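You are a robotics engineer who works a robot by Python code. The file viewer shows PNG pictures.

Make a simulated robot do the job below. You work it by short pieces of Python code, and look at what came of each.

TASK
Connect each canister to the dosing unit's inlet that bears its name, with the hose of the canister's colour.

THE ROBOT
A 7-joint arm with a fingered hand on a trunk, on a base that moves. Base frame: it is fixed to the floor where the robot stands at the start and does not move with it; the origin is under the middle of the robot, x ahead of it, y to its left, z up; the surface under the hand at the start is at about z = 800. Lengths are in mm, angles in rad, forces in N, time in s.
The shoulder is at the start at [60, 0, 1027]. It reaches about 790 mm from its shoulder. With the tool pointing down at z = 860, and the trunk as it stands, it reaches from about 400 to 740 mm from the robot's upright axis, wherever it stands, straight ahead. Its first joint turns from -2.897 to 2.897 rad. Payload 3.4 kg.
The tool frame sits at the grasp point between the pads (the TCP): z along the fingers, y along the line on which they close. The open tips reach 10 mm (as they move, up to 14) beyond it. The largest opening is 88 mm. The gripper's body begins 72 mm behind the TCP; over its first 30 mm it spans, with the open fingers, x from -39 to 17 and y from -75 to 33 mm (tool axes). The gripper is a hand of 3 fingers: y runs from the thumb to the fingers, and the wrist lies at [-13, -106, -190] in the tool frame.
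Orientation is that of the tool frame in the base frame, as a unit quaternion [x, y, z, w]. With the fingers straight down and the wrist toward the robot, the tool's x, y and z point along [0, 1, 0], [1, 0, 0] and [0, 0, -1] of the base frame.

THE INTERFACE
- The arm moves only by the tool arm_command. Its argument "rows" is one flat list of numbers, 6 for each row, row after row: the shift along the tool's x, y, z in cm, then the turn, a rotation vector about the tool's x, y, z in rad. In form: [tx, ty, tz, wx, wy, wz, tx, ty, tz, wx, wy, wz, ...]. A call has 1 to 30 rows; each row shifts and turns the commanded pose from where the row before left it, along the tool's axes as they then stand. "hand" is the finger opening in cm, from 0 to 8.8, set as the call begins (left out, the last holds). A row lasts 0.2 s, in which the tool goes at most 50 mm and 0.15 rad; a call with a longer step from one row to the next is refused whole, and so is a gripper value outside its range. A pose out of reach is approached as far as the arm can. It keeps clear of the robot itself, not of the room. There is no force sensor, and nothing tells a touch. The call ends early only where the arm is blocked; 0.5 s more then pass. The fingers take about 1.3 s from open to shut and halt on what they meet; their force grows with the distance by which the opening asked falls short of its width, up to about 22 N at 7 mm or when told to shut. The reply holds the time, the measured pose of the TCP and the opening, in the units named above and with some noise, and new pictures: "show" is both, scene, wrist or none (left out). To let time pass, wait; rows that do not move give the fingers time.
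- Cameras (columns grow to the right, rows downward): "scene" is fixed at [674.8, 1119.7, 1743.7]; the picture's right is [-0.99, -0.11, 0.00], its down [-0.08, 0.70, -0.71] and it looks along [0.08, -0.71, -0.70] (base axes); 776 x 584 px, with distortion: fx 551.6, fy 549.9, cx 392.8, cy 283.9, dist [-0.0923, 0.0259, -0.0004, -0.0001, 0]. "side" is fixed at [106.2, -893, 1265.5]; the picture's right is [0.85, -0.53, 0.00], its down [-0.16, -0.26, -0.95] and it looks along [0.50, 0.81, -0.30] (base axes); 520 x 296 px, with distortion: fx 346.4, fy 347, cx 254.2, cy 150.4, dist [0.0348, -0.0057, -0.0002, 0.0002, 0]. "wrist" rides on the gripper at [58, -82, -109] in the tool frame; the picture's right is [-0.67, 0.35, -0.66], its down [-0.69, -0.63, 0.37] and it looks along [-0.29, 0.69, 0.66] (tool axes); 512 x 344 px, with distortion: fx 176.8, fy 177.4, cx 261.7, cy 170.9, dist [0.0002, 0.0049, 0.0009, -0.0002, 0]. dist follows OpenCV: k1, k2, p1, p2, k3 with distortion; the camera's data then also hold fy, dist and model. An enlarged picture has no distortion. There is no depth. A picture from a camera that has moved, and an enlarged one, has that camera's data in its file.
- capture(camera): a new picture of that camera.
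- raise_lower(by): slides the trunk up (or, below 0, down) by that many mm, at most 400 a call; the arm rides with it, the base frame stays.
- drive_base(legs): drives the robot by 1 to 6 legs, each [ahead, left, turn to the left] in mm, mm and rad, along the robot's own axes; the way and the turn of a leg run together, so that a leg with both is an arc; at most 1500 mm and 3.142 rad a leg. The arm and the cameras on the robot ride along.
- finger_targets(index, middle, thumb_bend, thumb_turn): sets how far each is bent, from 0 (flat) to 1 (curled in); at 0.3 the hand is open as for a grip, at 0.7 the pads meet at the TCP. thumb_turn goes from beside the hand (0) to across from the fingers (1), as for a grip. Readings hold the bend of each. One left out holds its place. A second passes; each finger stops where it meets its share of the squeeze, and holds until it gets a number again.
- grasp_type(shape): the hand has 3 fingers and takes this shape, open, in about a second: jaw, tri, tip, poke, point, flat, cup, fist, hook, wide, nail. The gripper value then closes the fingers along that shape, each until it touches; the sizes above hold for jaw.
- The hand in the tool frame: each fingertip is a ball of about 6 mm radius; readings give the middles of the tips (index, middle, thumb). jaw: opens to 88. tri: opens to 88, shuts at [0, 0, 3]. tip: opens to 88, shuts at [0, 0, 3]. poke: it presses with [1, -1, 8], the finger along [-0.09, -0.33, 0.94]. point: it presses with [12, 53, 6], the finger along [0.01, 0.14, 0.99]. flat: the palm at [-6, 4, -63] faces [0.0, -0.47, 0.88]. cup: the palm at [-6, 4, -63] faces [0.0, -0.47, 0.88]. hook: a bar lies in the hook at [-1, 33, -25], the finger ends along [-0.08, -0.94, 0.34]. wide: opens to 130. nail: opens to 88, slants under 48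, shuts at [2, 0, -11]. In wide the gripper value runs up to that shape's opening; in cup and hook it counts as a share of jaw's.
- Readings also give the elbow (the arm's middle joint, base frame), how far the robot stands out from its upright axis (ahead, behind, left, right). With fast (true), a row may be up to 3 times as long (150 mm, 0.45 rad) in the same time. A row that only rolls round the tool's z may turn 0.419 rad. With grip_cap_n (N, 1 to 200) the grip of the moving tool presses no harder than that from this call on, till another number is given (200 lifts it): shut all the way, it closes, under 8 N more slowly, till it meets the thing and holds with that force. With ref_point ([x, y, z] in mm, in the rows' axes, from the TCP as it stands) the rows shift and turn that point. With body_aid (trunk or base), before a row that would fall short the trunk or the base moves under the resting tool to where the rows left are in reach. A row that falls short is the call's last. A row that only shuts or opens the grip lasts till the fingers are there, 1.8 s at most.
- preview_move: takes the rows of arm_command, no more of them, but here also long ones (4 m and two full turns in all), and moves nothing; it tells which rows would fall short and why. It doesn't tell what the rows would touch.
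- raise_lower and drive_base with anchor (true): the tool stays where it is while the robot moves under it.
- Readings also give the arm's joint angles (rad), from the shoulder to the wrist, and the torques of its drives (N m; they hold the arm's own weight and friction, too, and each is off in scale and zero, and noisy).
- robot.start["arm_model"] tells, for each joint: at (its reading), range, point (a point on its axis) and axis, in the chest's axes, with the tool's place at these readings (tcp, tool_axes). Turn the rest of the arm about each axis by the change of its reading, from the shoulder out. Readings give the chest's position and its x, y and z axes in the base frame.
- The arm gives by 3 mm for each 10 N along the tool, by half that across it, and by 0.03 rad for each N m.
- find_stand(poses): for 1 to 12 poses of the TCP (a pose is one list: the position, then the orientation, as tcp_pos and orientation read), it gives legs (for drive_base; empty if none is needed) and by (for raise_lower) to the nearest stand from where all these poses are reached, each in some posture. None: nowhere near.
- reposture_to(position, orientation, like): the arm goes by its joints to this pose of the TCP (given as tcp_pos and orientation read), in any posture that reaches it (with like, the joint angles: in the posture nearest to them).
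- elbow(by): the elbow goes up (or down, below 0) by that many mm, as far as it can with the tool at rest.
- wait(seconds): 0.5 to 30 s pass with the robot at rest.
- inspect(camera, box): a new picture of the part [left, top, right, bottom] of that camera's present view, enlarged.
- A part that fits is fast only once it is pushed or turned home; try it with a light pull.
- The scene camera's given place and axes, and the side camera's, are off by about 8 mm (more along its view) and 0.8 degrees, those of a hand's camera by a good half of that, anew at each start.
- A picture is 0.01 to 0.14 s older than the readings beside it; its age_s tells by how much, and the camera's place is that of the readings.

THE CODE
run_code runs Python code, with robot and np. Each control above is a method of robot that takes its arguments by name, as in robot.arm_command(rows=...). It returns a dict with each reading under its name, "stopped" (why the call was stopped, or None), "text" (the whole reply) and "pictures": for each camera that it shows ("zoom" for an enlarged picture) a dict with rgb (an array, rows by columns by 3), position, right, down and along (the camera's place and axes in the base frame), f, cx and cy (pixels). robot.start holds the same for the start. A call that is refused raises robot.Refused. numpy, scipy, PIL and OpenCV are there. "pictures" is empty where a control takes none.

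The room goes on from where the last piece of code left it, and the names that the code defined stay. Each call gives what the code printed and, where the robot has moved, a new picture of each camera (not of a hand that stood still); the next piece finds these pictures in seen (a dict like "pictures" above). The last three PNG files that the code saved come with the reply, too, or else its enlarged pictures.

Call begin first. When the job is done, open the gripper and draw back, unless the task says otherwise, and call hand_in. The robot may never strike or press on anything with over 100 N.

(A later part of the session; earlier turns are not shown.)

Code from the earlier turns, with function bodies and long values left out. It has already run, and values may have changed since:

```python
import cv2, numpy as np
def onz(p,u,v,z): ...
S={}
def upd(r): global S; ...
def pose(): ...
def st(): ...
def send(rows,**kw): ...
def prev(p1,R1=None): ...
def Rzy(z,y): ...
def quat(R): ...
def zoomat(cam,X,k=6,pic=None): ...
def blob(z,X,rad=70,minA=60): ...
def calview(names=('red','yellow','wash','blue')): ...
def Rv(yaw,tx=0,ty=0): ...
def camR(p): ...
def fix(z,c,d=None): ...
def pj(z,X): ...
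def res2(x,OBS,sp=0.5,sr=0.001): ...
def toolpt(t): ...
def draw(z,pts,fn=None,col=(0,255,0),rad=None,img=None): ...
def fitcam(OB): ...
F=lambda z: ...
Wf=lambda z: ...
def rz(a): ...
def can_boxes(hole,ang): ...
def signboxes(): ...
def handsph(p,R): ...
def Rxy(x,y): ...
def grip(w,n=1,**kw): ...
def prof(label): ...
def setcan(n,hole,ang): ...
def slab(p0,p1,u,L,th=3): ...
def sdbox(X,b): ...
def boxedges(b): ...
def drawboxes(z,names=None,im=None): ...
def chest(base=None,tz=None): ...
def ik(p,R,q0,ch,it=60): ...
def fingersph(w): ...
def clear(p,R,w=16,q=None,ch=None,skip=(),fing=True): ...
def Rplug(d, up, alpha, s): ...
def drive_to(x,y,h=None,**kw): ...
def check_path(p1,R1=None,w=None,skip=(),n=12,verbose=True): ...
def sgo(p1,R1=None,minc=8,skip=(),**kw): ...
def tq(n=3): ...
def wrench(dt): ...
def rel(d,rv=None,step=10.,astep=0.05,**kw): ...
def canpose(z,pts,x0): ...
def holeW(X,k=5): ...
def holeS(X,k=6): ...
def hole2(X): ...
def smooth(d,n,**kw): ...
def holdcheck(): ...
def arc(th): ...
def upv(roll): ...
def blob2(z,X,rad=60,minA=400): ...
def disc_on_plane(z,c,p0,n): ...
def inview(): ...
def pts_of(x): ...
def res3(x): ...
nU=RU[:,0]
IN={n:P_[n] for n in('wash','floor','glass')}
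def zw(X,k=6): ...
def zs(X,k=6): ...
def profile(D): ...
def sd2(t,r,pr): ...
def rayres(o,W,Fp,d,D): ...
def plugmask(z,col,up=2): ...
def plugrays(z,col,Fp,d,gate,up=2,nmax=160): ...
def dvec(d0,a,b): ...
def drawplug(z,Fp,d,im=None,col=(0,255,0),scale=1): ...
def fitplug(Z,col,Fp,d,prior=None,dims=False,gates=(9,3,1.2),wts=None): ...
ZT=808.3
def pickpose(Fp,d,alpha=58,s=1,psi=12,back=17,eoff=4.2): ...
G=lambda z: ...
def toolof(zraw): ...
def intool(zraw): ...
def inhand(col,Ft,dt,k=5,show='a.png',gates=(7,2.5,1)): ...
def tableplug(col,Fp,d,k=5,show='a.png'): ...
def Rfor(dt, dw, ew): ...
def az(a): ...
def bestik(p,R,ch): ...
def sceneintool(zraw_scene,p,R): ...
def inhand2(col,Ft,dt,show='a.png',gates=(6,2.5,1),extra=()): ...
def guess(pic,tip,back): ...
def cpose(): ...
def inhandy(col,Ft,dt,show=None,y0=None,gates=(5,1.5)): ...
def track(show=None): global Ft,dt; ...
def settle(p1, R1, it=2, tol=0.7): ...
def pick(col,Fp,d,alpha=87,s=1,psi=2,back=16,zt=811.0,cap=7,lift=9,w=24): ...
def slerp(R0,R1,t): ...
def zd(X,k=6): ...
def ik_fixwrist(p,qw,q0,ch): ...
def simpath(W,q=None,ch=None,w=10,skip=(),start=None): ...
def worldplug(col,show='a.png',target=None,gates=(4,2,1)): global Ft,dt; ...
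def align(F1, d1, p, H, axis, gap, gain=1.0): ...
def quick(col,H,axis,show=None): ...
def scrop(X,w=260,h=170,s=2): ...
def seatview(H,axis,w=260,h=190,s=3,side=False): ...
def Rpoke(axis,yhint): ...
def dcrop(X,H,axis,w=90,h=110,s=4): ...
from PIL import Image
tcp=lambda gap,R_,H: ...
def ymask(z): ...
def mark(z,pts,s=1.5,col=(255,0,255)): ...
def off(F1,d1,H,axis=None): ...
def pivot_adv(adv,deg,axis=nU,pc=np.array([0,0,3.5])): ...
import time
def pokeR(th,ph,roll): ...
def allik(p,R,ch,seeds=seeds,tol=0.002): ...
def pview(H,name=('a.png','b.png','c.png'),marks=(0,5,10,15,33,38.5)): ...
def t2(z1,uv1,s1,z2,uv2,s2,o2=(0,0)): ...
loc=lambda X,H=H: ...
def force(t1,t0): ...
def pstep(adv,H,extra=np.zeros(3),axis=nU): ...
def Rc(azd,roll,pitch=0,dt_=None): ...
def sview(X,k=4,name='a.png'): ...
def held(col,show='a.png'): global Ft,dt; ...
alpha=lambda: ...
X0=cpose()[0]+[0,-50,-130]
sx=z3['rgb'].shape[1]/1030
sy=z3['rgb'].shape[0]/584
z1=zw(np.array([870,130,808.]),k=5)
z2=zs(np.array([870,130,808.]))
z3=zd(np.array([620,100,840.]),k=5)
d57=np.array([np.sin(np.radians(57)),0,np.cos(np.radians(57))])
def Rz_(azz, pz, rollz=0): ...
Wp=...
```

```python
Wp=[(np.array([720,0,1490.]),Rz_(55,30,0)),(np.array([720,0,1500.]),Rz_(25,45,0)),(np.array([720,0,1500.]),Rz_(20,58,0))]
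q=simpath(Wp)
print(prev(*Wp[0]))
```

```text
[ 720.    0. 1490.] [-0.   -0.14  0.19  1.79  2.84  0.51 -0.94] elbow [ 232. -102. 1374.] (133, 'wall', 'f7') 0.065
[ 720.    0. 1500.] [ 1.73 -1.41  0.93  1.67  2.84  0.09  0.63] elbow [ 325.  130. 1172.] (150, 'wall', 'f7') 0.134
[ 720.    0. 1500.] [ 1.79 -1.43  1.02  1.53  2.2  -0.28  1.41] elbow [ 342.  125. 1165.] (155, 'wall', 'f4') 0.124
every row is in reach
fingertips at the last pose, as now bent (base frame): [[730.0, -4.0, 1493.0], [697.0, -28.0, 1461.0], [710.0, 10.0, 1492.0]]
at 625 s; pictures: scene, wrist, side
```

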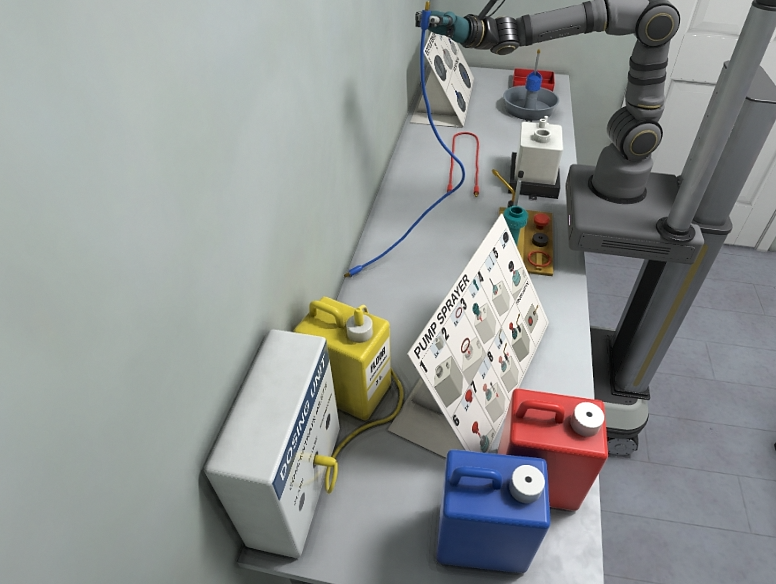

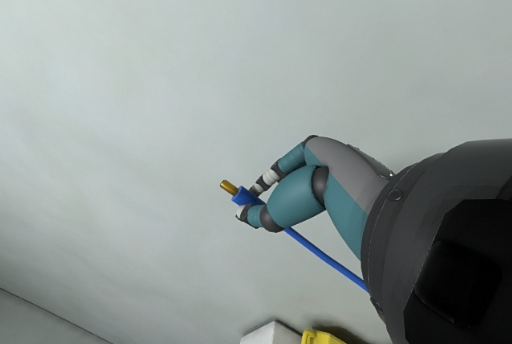

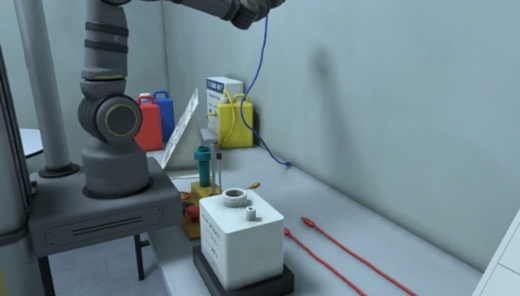

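```python
for pz in (-5,0,5,10):
    print('pz',pz)
    Wp=[(np.array([725,10,1470.]),Rz_(62,pz+3,0)),(np.array([720,0,1490.]),Rz_(45,pz,0)),(np.array([720,0,1490.]),Rz_(25,pz,0))]
    q=simpath(Wp)
```

```text
pz -5
[ 725.   10. 1470.] [-0.24 -0.1  -0.14  1.49  1.11  0.47  0.46] elbow [ 243. -113. 1374.] (133, 'wall', 'f7') 0.0
[ 720.    0. 1490.] [ 0.11 -0.18  0.31  1.45  0.11  0.36  1.47] elbow [ 225.  -96. 1373.] (147, 'wall', 'f7') 0.001
[ 720.    0. 1490.] [ 0.72 -0.24  0.99  1.39 -0.69  0.58  2.37] elbow [ 226.  -57. 1369.] (159, 'wall', 'f4') 0.001
pz 0
[ 725.   10. 1470.] [-0.27 -0.12 -0.16  1.56  1.37  0.42  0.25] elbow [ 239. -114. 1374.] (133, 'wall', 'f7') 0.0
[ 720.    0. 1490.] [ 0.26 -0.21  0.42  1.53  0.32  0.24  1.34] elbow [ 218.  -87. 1372.] (146, 'wall', 'f7') 0.0
[ 720.    0. 1490.] [ 1.11 -0.53  1.05  1.47  0.01  0.38  2.01] elbow [ 220.   11. 1344.] (159, 'wall', 'f4') 0.0
pz 5
[ 725.   10. 1470.] [-0.3  -0.13 -0.18  1.62  1.66  0.4   0.01] elbow [ 237. -115. 1374.] (133, 'wall', 'f7') 0.001
[ 720.    0. 1490.] [ 0.34 -0.24  0.49  1.6   0.7   0.13  1.05] elbow [ 214.  -81. 1371.] (146, 'wall', 'f7') 0.001
[ 720.    0. 1490.] [ 1.26 -0.72  1.01  1.54  0.61  0.31  1.66] elbow [ 229.   51. 1319.] (158, 'wall', 'f4') 0.0
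pz 10
[ 725.   10. 1470.] [-0.31 -0.13 -0.18  1.68  1.96  0.41 -0.24] elbow [ 236. -115. 1374.] (133, 'wall', 'f7') 0.001
[ 720.    0. 1490.] [ 0.11 -0.22  0.32  1.66  2.39  0.02 -0.64] elbow [ 213.  -93. 1372.] (145, 'wall', 'f7') 0.001
[ 720.    0. 1490.] [ 1.06 -0.55  1.05  1.6   2.58 -0.2  -0.44] elbow [ 213.   15. 1342.] (157, 'wall', 'f4') 0.001
at 625 s; pictures: none, as the robot has not moved
```

```python
Wp=[(np.array([725,10,1470.]),Rz_(62,0,0)),(np.array([720,0,1490.]),Rz_(45,-5,0)),(np.array([720,0,1490.]),Rz_(28,-5,0))]
for p_,R_ in Wp:
    sgo(p_,R_,step=10,astep=0.05); Ft,dt=held('blue',show='b.png'); print(np.round(S['joint angles'],2))
upd(robot.wait(seconds=3)); st(); sview(np.array([750,30,1000.]),k=1.5)
```

```text
path clearance (132, 'wall', 'f7', np.float64(0.08)) ik 0.0001 [-0.26 -0.11 -0.15  1.52  1.21  0.45  0.38]
t 626.9 face [14.404 -1.886  5.857] dir [ 0.994 -0.006  0.112] z0 4.24 w 13.1 [[1.0, 9.8, 2.1], [-6.6, -3.1, -46.3], [1.1, -13.4, 1.6]] {'n': [195], 'med': [0.13]}
   alpha 83.6  face 14.6 ahead
[-0.25 -0.1  -0.14  1.5   1.2   0.45  0.39]
path clearance (145, 'wall', 'f7', np.float64(0.08)) ik 0.0001 [ 0.13 -0.18  0.32  1.45  0.12  0.36  1.46]
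t 628.9 face [14.464 -1.861  4.884] dir [ 0.999 -0.004  0.048] z0 4.20 w 13.0 [[1.0, 9.8, 2.1], [-6.6, -3.1, -46.3], [1.1, -13.4, 1.6]] {'n': [183], 'med': [0.1]}
   alpha 87.3  face 14.5 ahead
[ 0.13 -0.18  0.32  1.44  0.09  0.37  1.49]
path clearance (159, 'wall', 'f4', np.float64(0.08)) ik 0.001 [ 0.65 -0.24  0.9   1.41 -0.61  0.52  2.28]
t 632.7 face [14.435 -1.866  4.276] dir [ 1.    -0.004  0.021] z0 3.97 w 13.0 [[1.0, 9.8, 2.1], [-6.6, -3.1, -46.3], [1.1, -13.4, 1.6]] {'n': [181], 'med': [0.1]}
   alpha 88.8  face 14.5 ahead
[ 0.48 -0.19  0.79  1.4  -0.71  0.55  2.32]
t 636.0 p [ 719.3   -0.7 1491.7] x [0.082 0.043 0.996] y [ 0.476 -0.879 -0.002] z [ 0.876  0.474 -0.093] w 13.0 
  q [0.482, -0.19, 0.789, 1.4, -0.71, 0.552, 2.321] base [177.0, -104.6, -0.088] trunk [-584.0, 6.0] elbow [228.8, -74.1, 1371.9]
at 636 s; pictures: scene, wrist, side, b.png, a.png
```

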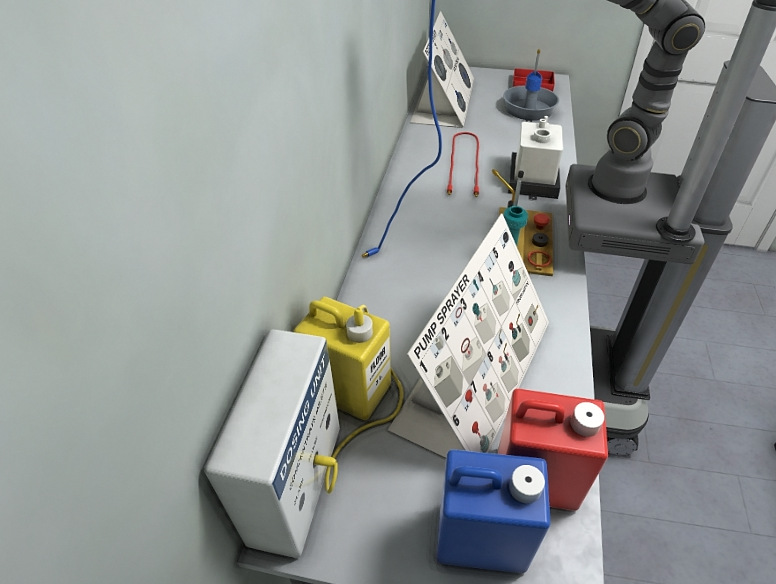

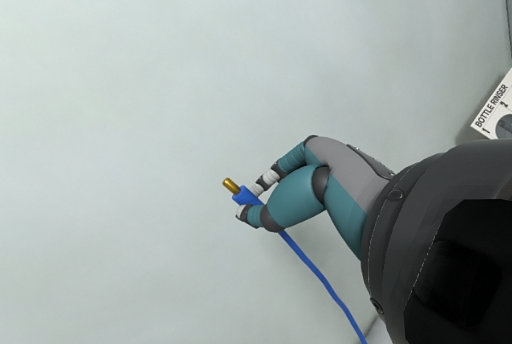

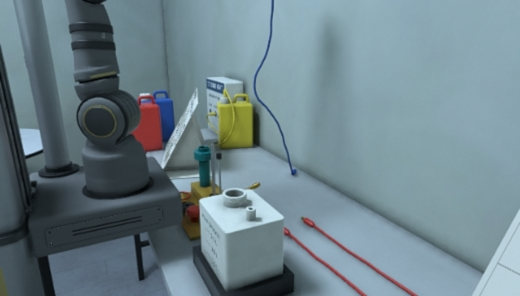

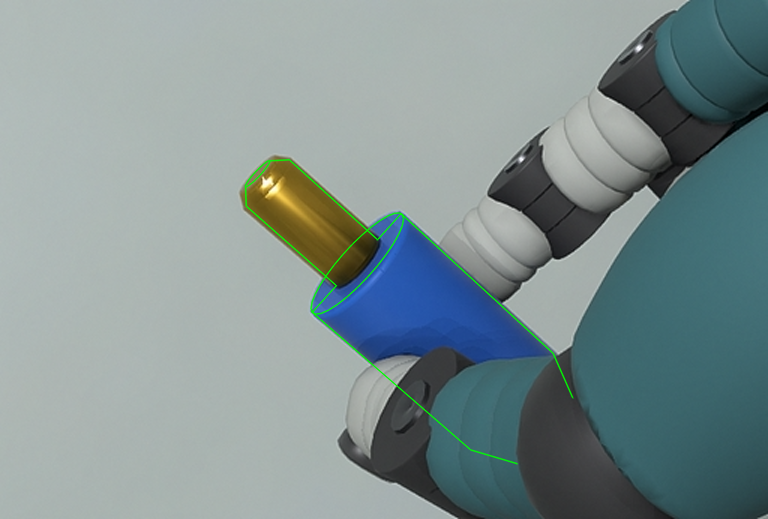

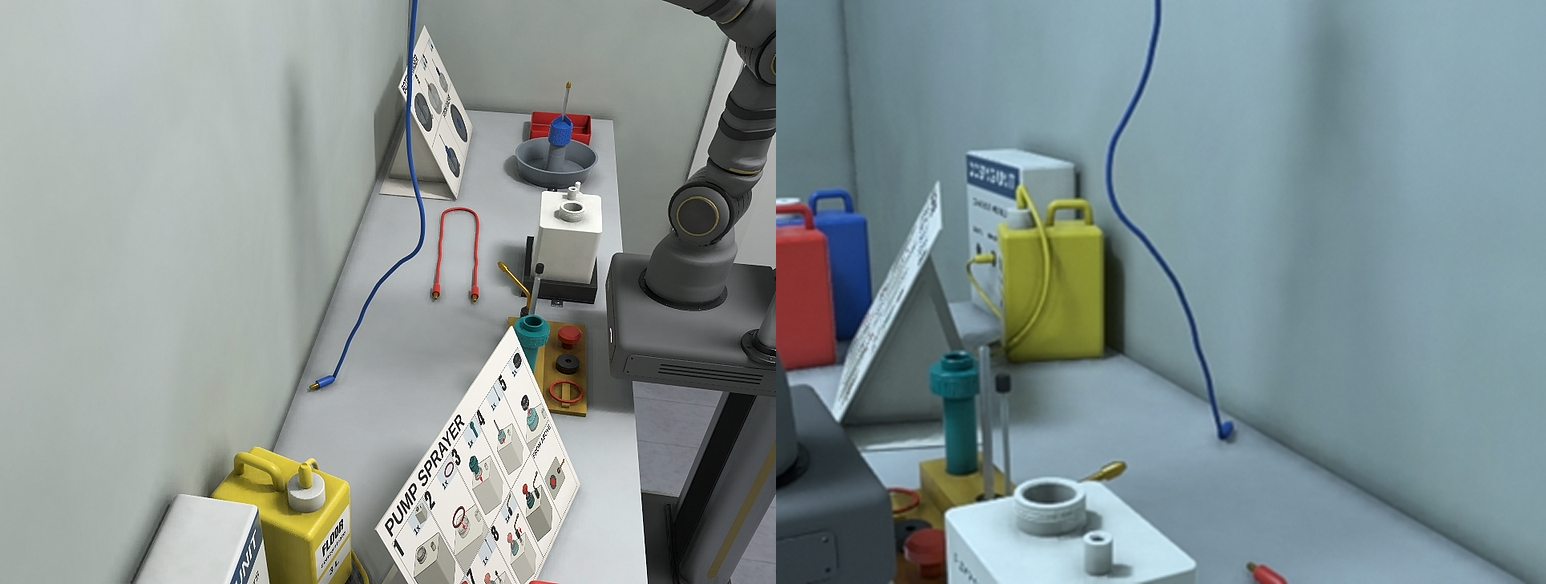

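```python
def pickable(x,y,azp,al=57,s=1,bases=((177,-100),(177,-220),(140,0),(200,120),(220,250)),verbose=False):
    pp,Rp=pickpose(np.array([x,y,ZT]),az(azp),alpha=al,s=s,psi=0,back=16,eoff=2.5)
    c0=clear(pp,Rp,w=26,skip=('table',))[0]
    if c0[0]<8: return (c0[0],c0[1])
    best=(-99,'reach')
    for b in bases:
        ch=chest((b[0],b[1],-0.088),1111.)
        seed=[-0.3,1.1,-0.2,1.4,0,0.5,np.clip(np.radians(88-azp) if s==1 else np.radians(-92-azp),-2.9,2.9)]
        q,e=ik(pp,Rp,seed,ch,it=30)
        if e>0.002: continue
        c=clear(pp,Rp,w=26,q=q,ch=ch,skip=('table',))[0]
        if c[0]>best[0]: best=(c[0],b) if not verbose else (c,b,np.round(q,2))
        if verbose: print(b,c,np.round(q,2)); best=(-99,)
    return best
t_=time.time()
for x in (800,860):
  for y in (100,160,220):
    print(x,y,[ (a,pickable(x,y,a)) for a in (-40,-10,20,50)])
print(time.time()-t_)
```

```text
800 100 [(-40, (-32, (220, 250))), (-10, (-29, (140, 0))), (20, (0, (177, -220))), (50, (46, (200, 120)))]
800 160 [(-40, (-28, (220, 250))), (-10, (-32, (200, 120))), (20, (-29, (177, -100))), (50, (10, (177, -100)))]
800 220 [(-40, (-37, (220, 250))), (-10, (-36, (220, 250))), (20, (-27, (220, 250))), (50, (-21, (220, 250)))]
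860 100 [(-40, (-6, 'wall')), (-10, (-35, (220, 250))), (20, (20, (177, -100))), (50, (28, (177, -100)))]
860 160 [(-40, (-1, 'wall')), (-10, (-27, (220, 250))), (20, (-29, (140, 0))), (50, (27, (177, -100)))]
860 220 [(-40, (-8, 'yellow')), (-10, (-37, (200, 120))), (20, (-30, (220, 250))), (50, (8, (177, -100)))]
1.1420087814331055
at 636 s; pictures: none, as the robot has not moved
```

```python
def pickable(x,y,azp,al=57,s=1,bases=((177,-100),(177,-220),(140,0),(200,120),(220,250)),ret=False,psi=0):
    pp,Rp=pickpose(np.array([x,y,ZT]),az(azp),alpha=al,s=s,psi=psi,back=16,eoff=2.5)
    c0=clear(pp,Rp,w=26,skip=('table',))[0]
    if c0[0]<8: return (c0[0],c0[1])
    best=(-99,'reach')
    for b in bases:
        ch=chest((b[0],b[1],-0.088),1111.)
        a7=(88-azp) if s==1 else (-92-azp); a7=(a7+180)%360-180
        for q3 in (-0.5,0.0,0.5):
            q,e=ik(pp,Rp,[q3*1.1,1.1,q3,1.4,0,0.5,np.clip(np.radians(a7),-2.9,2.9)],ch,it=30)
            if e>0.002: continue
            c=clear(pp,Rp,w=26,q=q,ch=ch,skip=('table',))[0]
            if c[0]>best[0]: best=(c[0],b)+((np.round(q,2),c) if ret else ())
    return best
print('front of unit, s=+1')
for al in (87,60):
  for x,y in ((760,680),(760,760),(800,720),(720,700)):
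    print(al,x,y,[(a,pickable(x,y,a,al=al,bases=((177,510),(177,400)))[0]) for a in range(-150,181,30)])
print('corridor')
for s_ in (1,-1):
  for x,y in ((800,100),(800,160),(850,160),(800,220),(850,220)):
    print(s_,x,y,[(a,pickable(x,y,a,al=87,s=s_,bases=((177,-100),(200,120)))[0]) for a in range(-150,181,30)])
```

```text
front of unit, s=+1
87 760 680 [(-150, -40), (-120, -60), (-90, -50), (-60, -32), (-30, -1), (0, -32), (30, -21), (60, -44), (90, -23), (120, -42), (150, -8), (180, -17)]
87 760 760 [(-150, -33), (-120, -53), (-90, -43), (-60, -25), (-30, 6), (0, -99), (30, -7), (60, -46), (90, -40), (120, -22), (150, 2), (180, -99)]
87 800 720 [(-150, -77), (-120, -96), (-90, -86), (-60, -64), (-30, -37), (0, 7), (30, -41), (60, -6), (90, 4), (120, 3), (150, 6), (180, -32)]
87 720 700 [(-150, 1), (-120, -18), (-90, -8), (-60, -99), (-30, -99), (0, -14), (30, -46), (60, -46), (90, -45), (120, -11), (150, -35), (180, -18)]
60 760 680 [(-150, -83), (-120, -95), (-90, -42), (-60, -99), (-30, -99), (0, -58), (30, -55), (60, -15), (90, -48), (120, -8), (150, -58), (180, -59)]
60 760 760 [(-150, -91), (-120, -52), (-90, -26), (-60, -99), (-30, -99), (0, -13), (30, -57), (60, -52), (90, -24), (120, -9), (150, -7), (180, -72)]
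60 800 720 [(-150, -78), (-120, -85), (-90, -63), (-60, -25), (-30, -99), (0, -8), (30, -53), (60, -12), (90, -34), (120, -12), (150, -50), (180, -87)]
60 720 700 [(-150, -67), (-120, -54), (-90, -1), (-60, 1), (-30, -18), (0, -61), (30, -74), (60, -44), (90, -36), (120, -37), (150, -21), (180, -37)]
corridor
1 800 100 [(-150, -32), (-120, -52), (-90, -41), (-60, -23), (-30, -99), (0, 12), (30, 22), (60, 34), (90, 57), (120, 48), (150, 51), (180, -99)]
1 800 160 [(-150, -26), (-120, -46), (-90, -36), (-60, -18), (-30, -99), (0, 0), (30, -4), (60, 1), (90, 45), (120, 54), (150, 57), (180, -99)]
1 850 160 [(-150, -76), (-120, -96), (-90, -85), (-60, -68), (-30, -36), (0, -99), (30, 2), (60, 18), (90, 13), (120, 4), (150, 7), (180, -32)]
1 800 220 [(-150, -21), (-120, -41), (-90, -30), (-60, -12), (-30, -99), (0, -23), (30, -19), (60, -22), (90, 19), (120, 59), (150, 62), (180, -99)]
1 850 220 [(-150, -71), (-120, -90), (-90, -80), (-60, -62), (-30, -31), (0, -99), (30, -15), (60, -3), (90, 18), (120, 9), (150, -99), (180, -26)]
-1 800 100 [(-150, 13), (-120, 23), (-90, 47), (-60, 69), (-30, 85), (0, 64), (30, -99), (60, -30), (90, -46), (120, -51), (150, -32), (180, -37)]
-1 800 160 [(-150, 0), (-120, -4), (-90, 18), (-60, 66), (-30, 90), (0, 70), (30, -99), (60, -24), (90, -40), (120, -45), (150, -27), (180, -99)]
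-1 850 160 [(-150, -99), (-120, 3), (-90, 16), (-60, 24), (-30, 41), (0, -99), (30, -34), (60, -74), (90, -90), (120, -95), (150, -77), (180, -37)]
-1 800 220 [(-150, -19), (-120, -19), (-90, -6), (-60, 30), (-30, 66), (0, 57), (30, -99), (60, -19), (90, -35), (120, -40), (150, -21), (180, -99)]
-1 850 220 [(-150, -99), (-120, -13), (-90, 10), (-60, 30), (-30, 46), (0, -99), (30, -28), (60, -69), (90, -85), (120, -90), (150, -71), (180, -31)]
at 636 s; pictures: none, as the robot has not moved
```

```python
W1=[(np.array([725,20,1480.]),Rz_(45,-5,0)),(np.array([735,70,1450.]),Rz_(80,-3,0))]
q=simpath(W1)
chm=chest((180,200,-0.088),1111.); ch2=chest((180,512,-0.09),1111.)
q=simpath([(np.array([750,375,1350.]),Rz_(82,0,0))],q=q,ch=chm,start=(np.array([735,374,1450.]),W1[-1][1]))
H=IN['glass']; dt55=np.array([np.sin(np.radians(56)),0,np.cos(np.radians(56))])
Rg=Rfor(dt55,nU,upv(-50)); pg=H-30*nU-Rg@(np.array([0,-2,3.5])+30.5*dt55)
Ra=Rz_(85,3,0)
W3=[(np.array([765,690,1170.]),Ra),(np.array([775,730,1110.]),slerp(Ra,Rg,0.5)),(np.array([790,765,1020.]),Rg),(pg,Rg)]
q=simpath(W3,q=q,ch=ch2,start=(np.array([750,687,1260.]),Rz_(82,0,0)))
```

```text
[ 725.   20. 1480.] [ 0.1  -0.16  0.36  1.47 -0.09  0.32  1.66] elbow [ 228.  -95. 1374.] (156, 'wall', 'f4') 0.001
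[ 735.   70. 1450.] [-0.27  0.1  -0.17  1.32  1.37  0.76  0.23] elbow [ 296. -104. 1367.] (130, 'wall', 'f7') 0.0
[ 750.  375. 1350.] [-0.25  0.13 -0.15  1.64  1.79  0.8  -0.28] elbow [ 307.  200. 1365.] (140, 'wall', 'h0') 0.001
[ 765.  690. 1170.] [-0.2   0.47 -0.12  1.83  2.18  1.11 -0.84] elbow [ 388.  519. 1328.] (48, 'sign', 'h5') 0.0
[ 775.  730. 1110.] [-0.41  0.31 -0.02  1.91  2.49  0.21 -0.57] elbow [ 347.  542. 1349.] (50, 'sign', 'h3') 0.0
[ 790.  765. 1020.] [-0.45  0.66  0.17  1.34  2.77 -0.71 -0.36] elbow [ 413.  578. 1295.] (64, 'unit', 'f0') 0.0
[804. 770. 909.] [-0.5   0.92  0.1   1.29  2.71 -0.51 -0.28] elbow [ 448.  600. 1243.] (20, 'blue_handle', 'h5') 0.0
at 636 s; pictures: none, as the robot has not moved
```

```python
for p_,R_ in W1:
    sgo(p_,R_,step=10,astep=0.06)
Ft,dt=held('blue',show=None); st()
drive_to(179,50,-0.088); p,R=pose(); sgo(np.array([745,p[1],1410.]),Rz_(82,0,0),step=10); 
drive_to(180,200,-0.088); p,R=pose(); sgo(np.array([752,p[1],1340.]),Rz_(82,0,0),step=10)
Ft,dt=held('blue',show='b.png'); st(); sview(np.array([770,250,950.]),k=1.5)
```

```text
path clearance (154, 'wall', 'f4', np.float64(1.0)) ik 0.0001 [ 0.1  -0.16  0.36  1.47 -0.09  0.32  1.66]
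path clearance (129, 'wall', 'f7', np.float64(1.0)) ik 0.0002 [-0.27  0.1  -0.17  1.32  1.37  0.76  0.23]
t 640.3 face [14.008 -1.835  4.117] dir [ 1.    -0.002 -0.007] z0 4.21 w 13.0 [[1.0, 9.8, 2.1], [-6.6, -3.1, -46.3], [1.1, -13.4, 1.6]] {'n': [185], 'med': [0.12]}
   alpha 90.4  face 14.0 ahead
t 640.3 p [ 733.7   70.3 1451.6] x [0.008 0.049 0.999] y [ 0.986 -0.169  0.   ] z [ 0.169  0.984 -0.05 ] w 13.0 
  q [-0.239, 0.103, -0.143, 1.316, 1.365, 0.766, 0.236] base [177.0, -104.6, -0.088] trunk [-584.0, 6.0] elbow [294.3, -105.7, 1368.1]
base [178.9, 46.1, -0.085] tcp [734.3, 220.8, 1452.3]
path clearance (131, 'wall', 'h0', np.float64(1.0)) ik 0.0002 [-0.22  0.12 -0.13  1.46  1.6   0.78 -0.01]
base [180.9, 204.5, -0.087] tcp [747.2, 380.1, 1410.0]
path clearance (139, 'wall', 'h0', np.float64(0.92)) ik 0.0003 [-0.2   0.15 -0.11  1.65  1.81  0.81 -0.32]
t 648.0 face [14.016 -1.823  4.233] dir [ 1.    -0.001 -0.001] z0 4.25 w 13.0 [[1.0, 9.8, 2.1], [-6.6, -3.1, -46.3], [1.1, -13.4, 1.6]] {'n': [187], 'med': [0.1]}
   alpha 90.1  face 14.0 ahead
t 648.0 p [ 751.7  379.8 1339.9] x [0.001 0.003 1.   ] y [ 0.99  -0.141 -0.001] z [ 0.141  0.99  -0.003] w 13.0 
  q [-0.199, 0.147, -0.108, 1.655, 1.808, 0.806, -0.318] base [181.0, 204.4, -0.087] trunk [-585.0, 5.0] elbow [311.4, 203.9, 1365.1]
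at 650 s; pictures: scene, wrist, side, b.png, a.png
```

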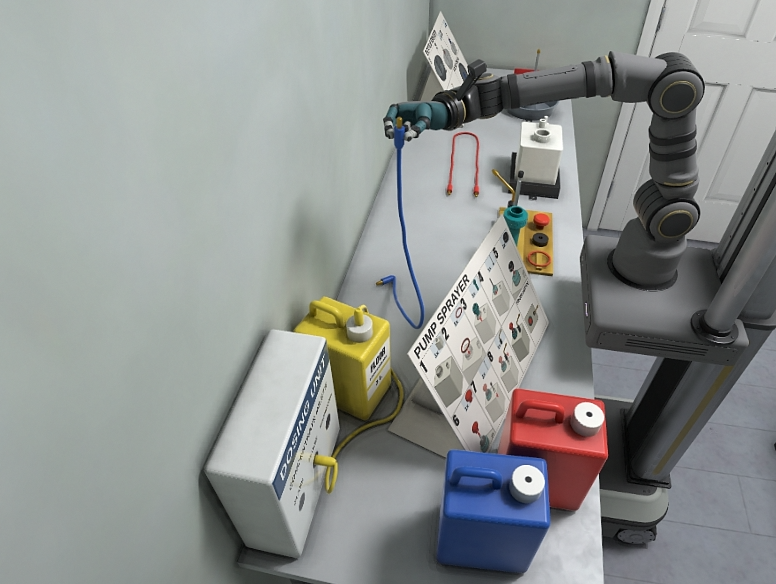

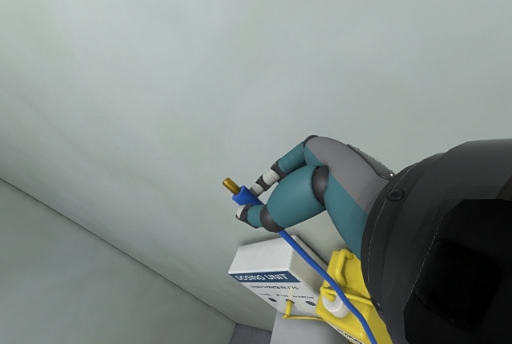

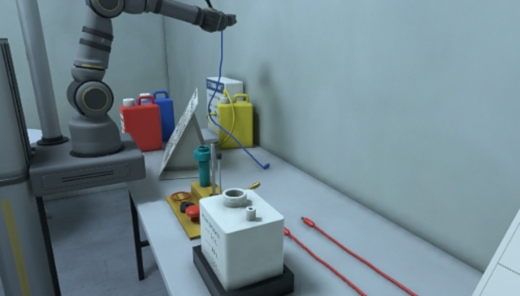

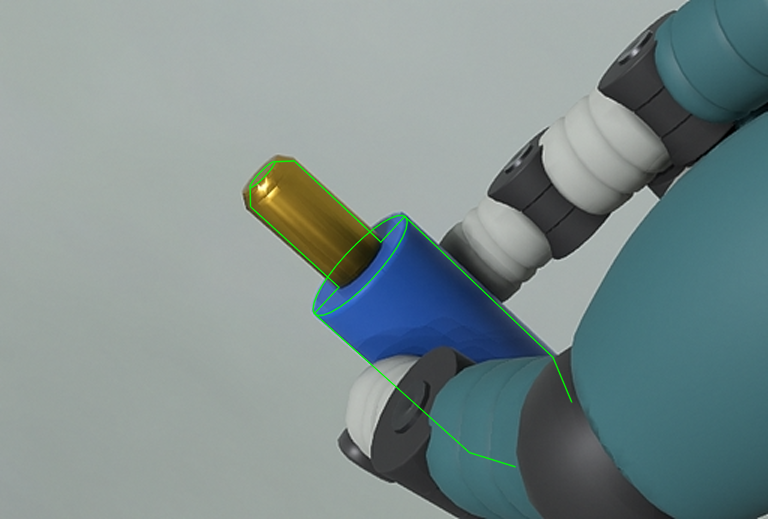

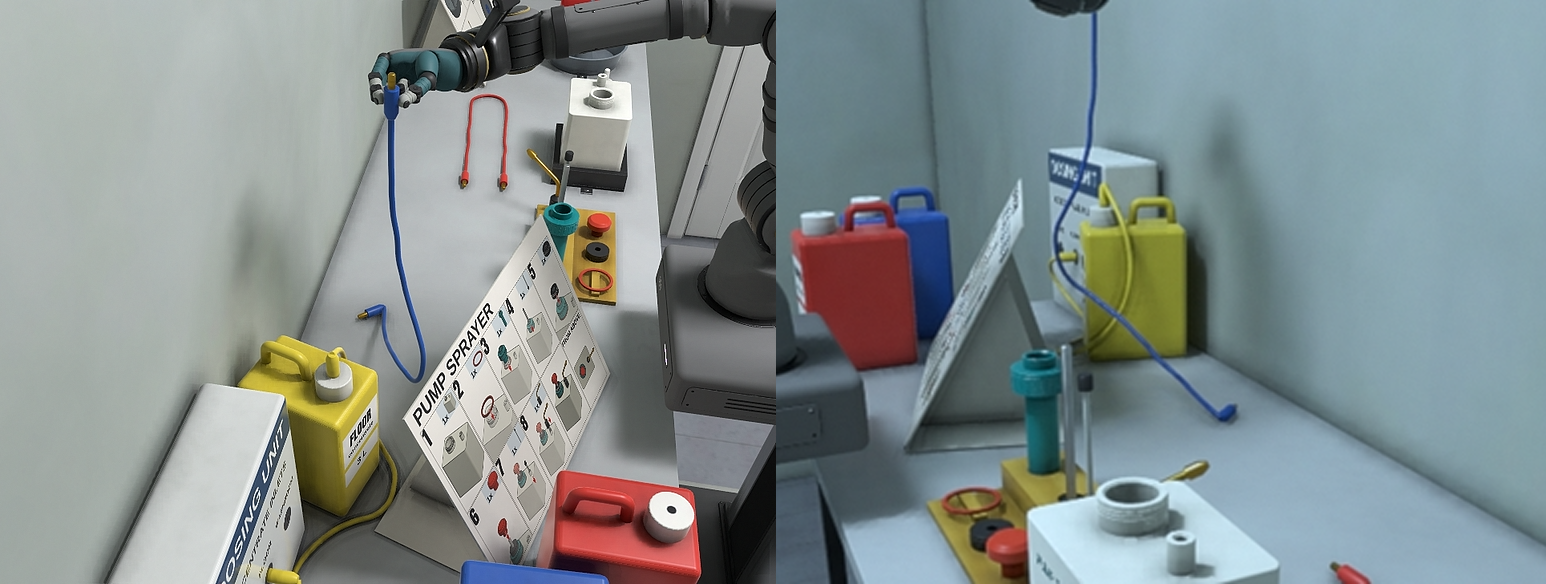

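```python
p,R=pose(); sgo(np.array([792,p[1],1300.]),R,step=10)
drive_to(180,360,-0.088); p,R=pose(); sgo(np.array([795,p[1],1220.]),R,step=10)
Ft,dt=held('blue',show=None); st(); sview(np.array([770,400,950.]),k=1.6,name='b.png')
drive_to(180,512,-0.09); p,R=pose(); sgo(np.array([790,p[1],1170.]),R,step=10)
Ft,dt=held('blue',show=None); st(); sview(np.array([770,450,950.]),k=1.6)
```

```text
path clearance (99, 'wall', 'h0', np.float64(1.0)) ik 0.0001 [-0.19  0.32 -0.1   1.55  1.89  0.84 -0.41]
base [174.6, 360.4, -0.082] tcp [793.0, 532.5, 1299.8]
path clearance (101, 'sign', 'h5', np.float64(1.0)) ik 0.0002 [-0.17  0.43 -0.09  1.67  2.07  0.92 -0.68]
t 655.6 face [14.025 -1.774  4.235] dir [ 1.     0.002 -0.006] z0 4.31 w 13.0 [[1.0, 9.8, 2.1], [-6.6, -3.1, -46.3], [1.1, -13.4, 1.6]] {'n': [186], 'med': [0.1]}
   alpha 90.3  face 14.0 ahead
t 655.6 p [ 793.4  532.  1219.3] x [ 0.003 -0.001  1.   ] y [ 0.99  -0.143 -0.003] z [0.143 0.99  0.001] w 13.0 
  q [-0.162, 0.426, -0.079, 1.674, 2.065, 0.923, -0.681] base [174.6, 360.3, -0.082] trunk [-585.0, 5.0] elbow [375.6, 361.6, 1335.2]
base [183.9, 512.0, -0.091] tcp [802.6, 682.5, 1220.1]
path clearance (52, 'sign', 'h5', np.float64(1.0)) ik 0.0001 [-0.16  0.48 -0.07  1.78  2.16  1.   -0.85]
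t 659.1 face [14.013 -1.778  4.509] dir [1.    0.002 0.005] z0 4.44 w 13.0 [[1.0, 9.8, 2.1], [-6.6, -3.1, -46.3], [1.1, -13.4, 1.6]] {'n': [184], 'med': [0.15]}
   alpha 89.7  face 14.0 ahead
t 659.1 p [ 789.1  681.9 1170.2] x [ 0.002 -0.     1.   ] y [ 0.989 -0.149 -0.002] z [ 0.149  0.989 -0.   ] w 13.0 
  q [-0.154, 0.475, -0.066, 1.782, 2.162, 1.0, -0.848] base [183.9, 511.8, -0.091] trunk [-585.0, 5.0] elbow [394.1, 513.5, 1327.2]
at 659 s; pictures: scene, wrist, side, b.png, a.png
```

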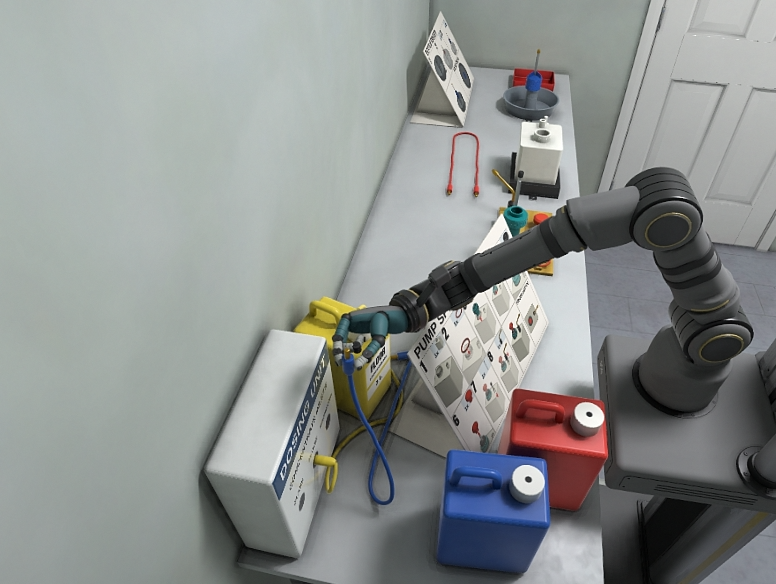

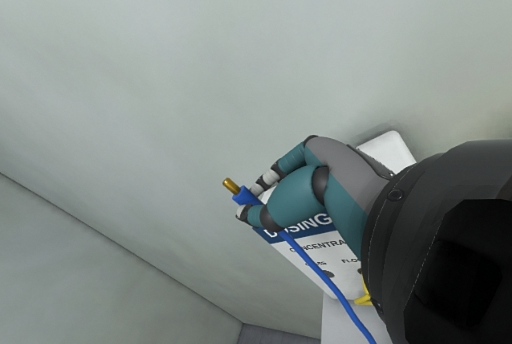

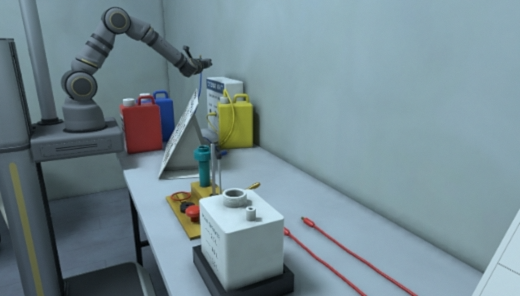

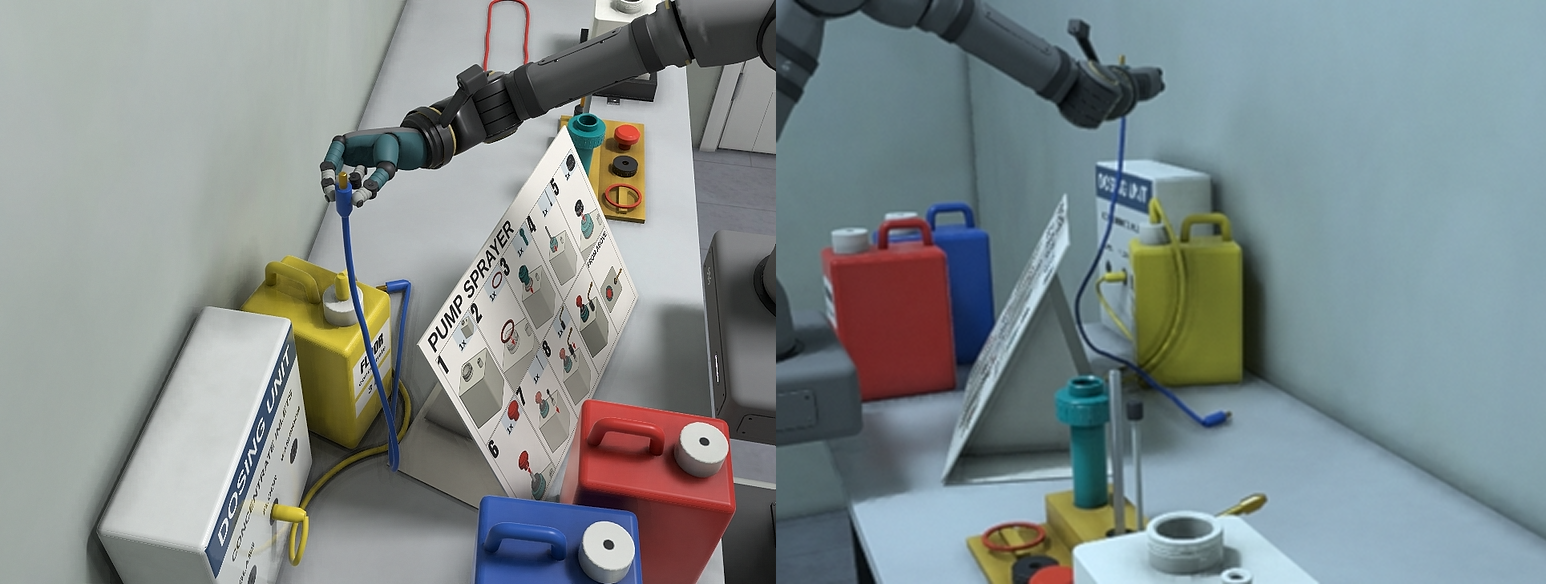

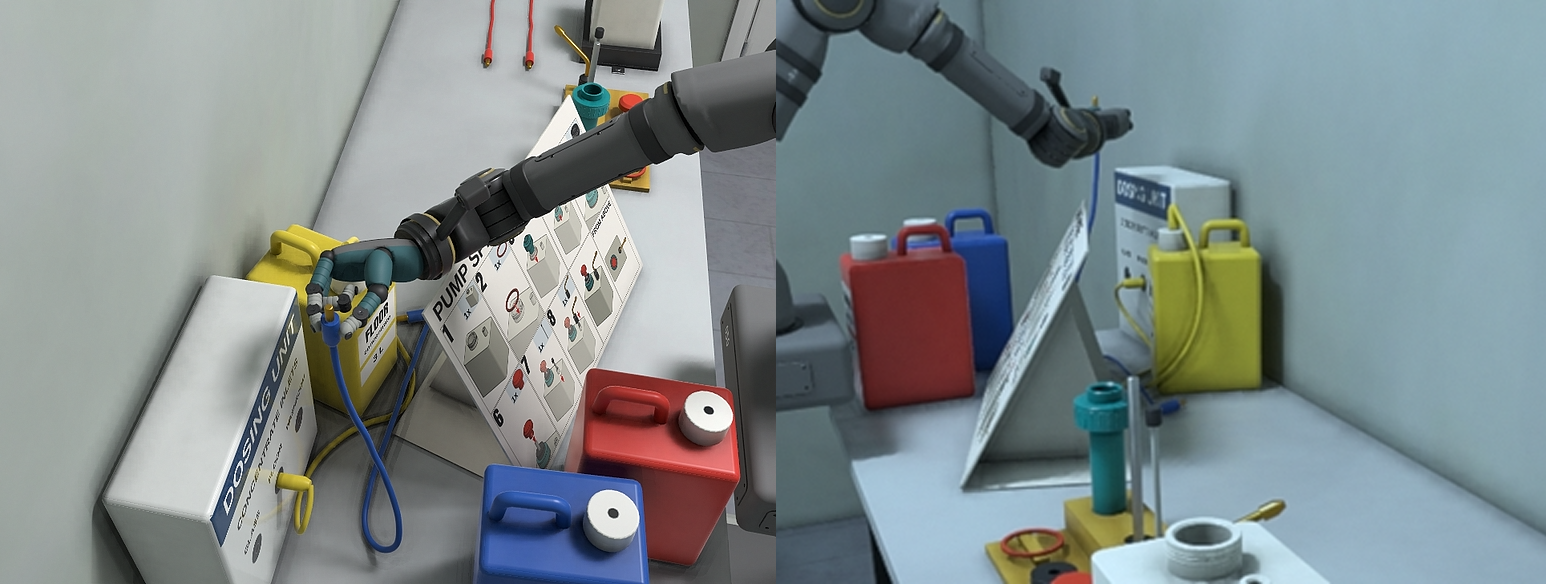

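```python
z2=zs(np.array([735,400,808.])); z3=zd(np.array([735,400,808.]))
Image.fromarray(np.hstack([z2['rgb'],cv2.resize(z3['rgb'],(1030,584),interpolation=cv2.INTER_CUBIC)[:,130:900]])).save('a.png')
def search_pick(x,y,azs,als=(50,60,75,88),psis=(-30,-15,0,15,30),ss=(1,-1),bases=((177,-60),(200,80),(220,220)),minc=12,top=4):
    out=[]
    for azp in azs:
      for s_ in ss:
        for al in als:
          for psi in psis:
            pp,Rp=pickpose(np.array([x,y,ZT]),az(azp),alpha=al,s=s_,psi=psi,back=16,eoff=2.5)
            if clear(pp,Rp,w=24,skip=('table',))[0][0]<minc: continue
            r_=pickable(x,y,azp,al=al,s=s_,bases=bases,ret=True,psi=psi)
            if r_[0]>=minc: out.append((r_[0],azp,s_,al,psi,r_[1],r_[2],r_[3]))
    out.sort(key=lambda o:-o[0]); return out
t_=time.time()
for x,y in ((755,395),(760,300)):
    o=search_pick(x,y,(-60,-30,0,30))
    print(x,y,len(o),time.time()-t_)
    for o_ in o[:8]: print('  ',o_)
```

```text
755 395 9 3.240962266921997
   (26, 30, -1, 60, 30, (200, 80), array([ 0.04,  1.66,  0.85,  0.83,  0.47,  0.99, -2.55]), (26, 'sign', 'fore0.3'))
   (25, 30, -1, 50, 30, (200, 80), array([ 0.08,  1.57,  0.7 ,  1.05,  0.86,  0.89, -2.94]), (25, 'signback', 'f6'))
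   (24, 0, -1, 88, 30, (200, 80), array([ 0.14,  1.69,  1.05,  0.98,  0.15,  0.73, -1.91]), (24, 'pump', 'fore0.3'))
   (21, 30, -1, 60, 15, (200, 80), array([ 0.11,  1.56,  0.95,  1.06,  0.1 ,  0.72, -2.37]), (21, 'signback', 'f6'))
   (19, 30, -1, 75, 0, (220, 220), array([-0.05,  1.11,  0.25,  1.29,  0.59,  0.93, -2.5 ]), (19, 'signback', 'f6'))
   (17, 30, -1, 50, 15, (200, 80), array([ 0.07,  1.42,  0.7 ,  1.23,  0.78,  0.64, -2.96]), (17, 'signback', 'f6'))
   (15, 30, -1, 88, -15, (220, 220), array([-0.19,  1.13,  0.26,  1.15,  0.18,  0.96, -1.99]), (15, 'signback', 'f6'))
   (13, 30, -1, 60, 0, (220, 220), array([ 0.19,  1.09,  0.48,  1.53,  0.66,  0.66, -2.86]), (13, 'sign', 'fore0.5'))
760 300 37 10.576452255249023
   (67, 0, -1, 88, 15, (200, 80), array([ 0.25,  1.44,  0.85,  1.16,  0.09,  0.73, -1.78]), (67, 'signback', 'f3'))
   (59, 30, -1, 60, 15, (200, 80), array([ 0.25,  1.43,  0.75,  1.16,  0.37,  0.86, -2.61]), (59, 'signback', 'f6'))
   (56, 0, -1, 88, 30, (200, 80), array([ 0.14,  1.43,  0.54,  1.08,  0.8 ,  0.97, -2.26]), (56, 'pump', 'fore0.3'))
   (54, 30, -1, 50, 15, (200, 80), array([ 0.29,  1.38,  0.68,  1.31,  0.68,  0.76, -2.98]), (54, 'signback', 'f6'))
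   (51, 30, -1, 60, 0, (177, -60), array([-0.37,  1.4 ,  0.35,  0.8 ,  0.61,  0.74, -2.4 ]), (51, 'signback', 'f6'))
   (46, 0, -1, 75, 15, (177, -60), array([-0.24,  1.39,  0.55,  0.98,  0.72,  0.48, -2.09]), (46, 'signback', 'h7'))
   (45, 30, -1, 50, 0, (177, -60), array([-0.2 ,  1.37,  0.57,  1.04,  0.64,  0.5 , -2.72]), (45, 'signback', 'f9'))
   (44, 30, -1, 75, 15, (200, 80), array([ 0.1 ,  1.55,  0.81,  0.79,  0.09,  1.16, -2.21]), (44, 'sign', 'fore0.3'))
at 659 s; pictures: a.png
```

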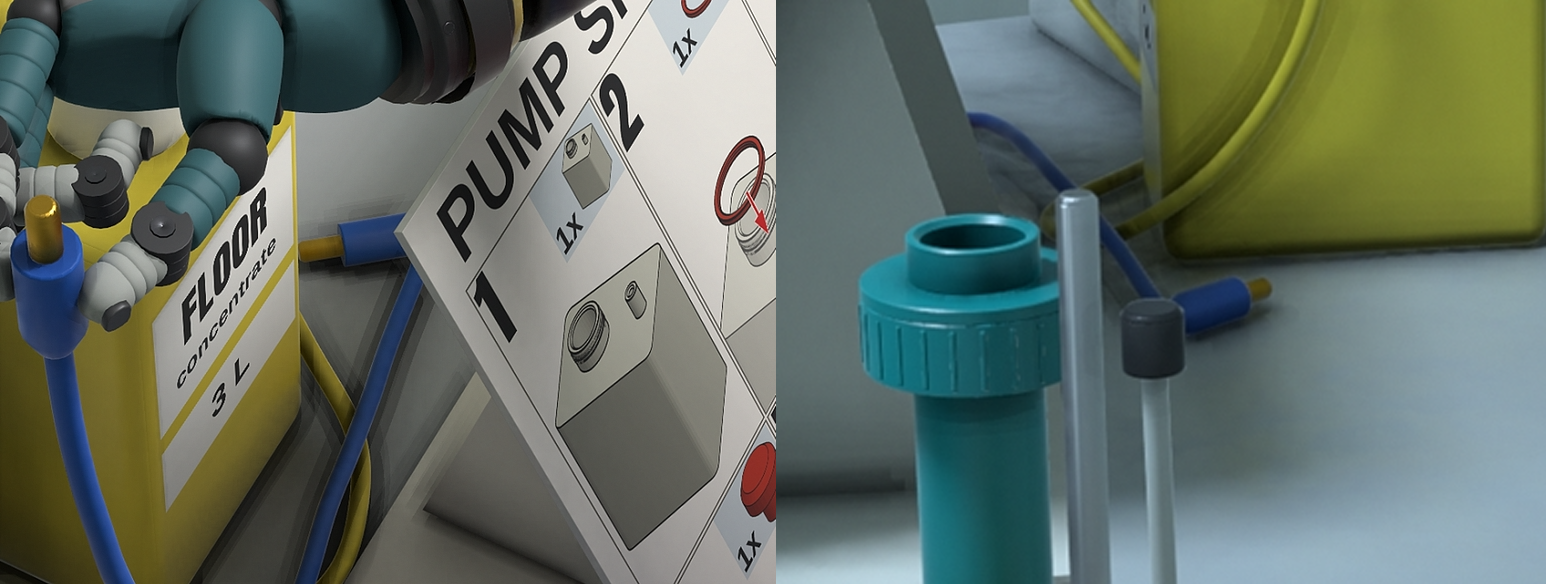

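```python
p,R=pose(); sgo(np.array([785,520,1160.]),R,step=10)
upd(robot.wait(seconds=1)); Ft,dt=held('blue',show=None); st(); sview(np.array([770,450,950.]),k=1.8)
```

```text
path clearance (41, 'sign', 'h5', np.float64(0.67)) ik 0.0009 [ 0.11  0.59 -0.21  1.65  1.92  1.32 -0.68]
t 664.1 face [14.031 -1.751  3.266] dir [ 0.996  0.004 -0.086] z0 4.47 w 13.0 [[1.0, 9.8, 2.1], [-6.6, -3.1, -46.3], [1.1, -13.4, 1.6]] {'n': [182], 'med': [0.15]}
   alpha 94.9  face 14.0 ahead
t 664.1 p [ 784.6  518.2 1159.3] x [ 0.002 -0.002  1.   ] y [ 0.989 -0.15  -0.002] z [0.15  0.989 0.002] w 13.0 
  q [0.127, 0.593, -0.195, 1.644, 1.911, 1.312, -0.677] base [183.9, 511.8, -0.091] trunk [-585.0, 5.0] elbow [411.3, 462.3, 1307.4]
at 664 s; pictures: scene, wrist, side, a.png
```

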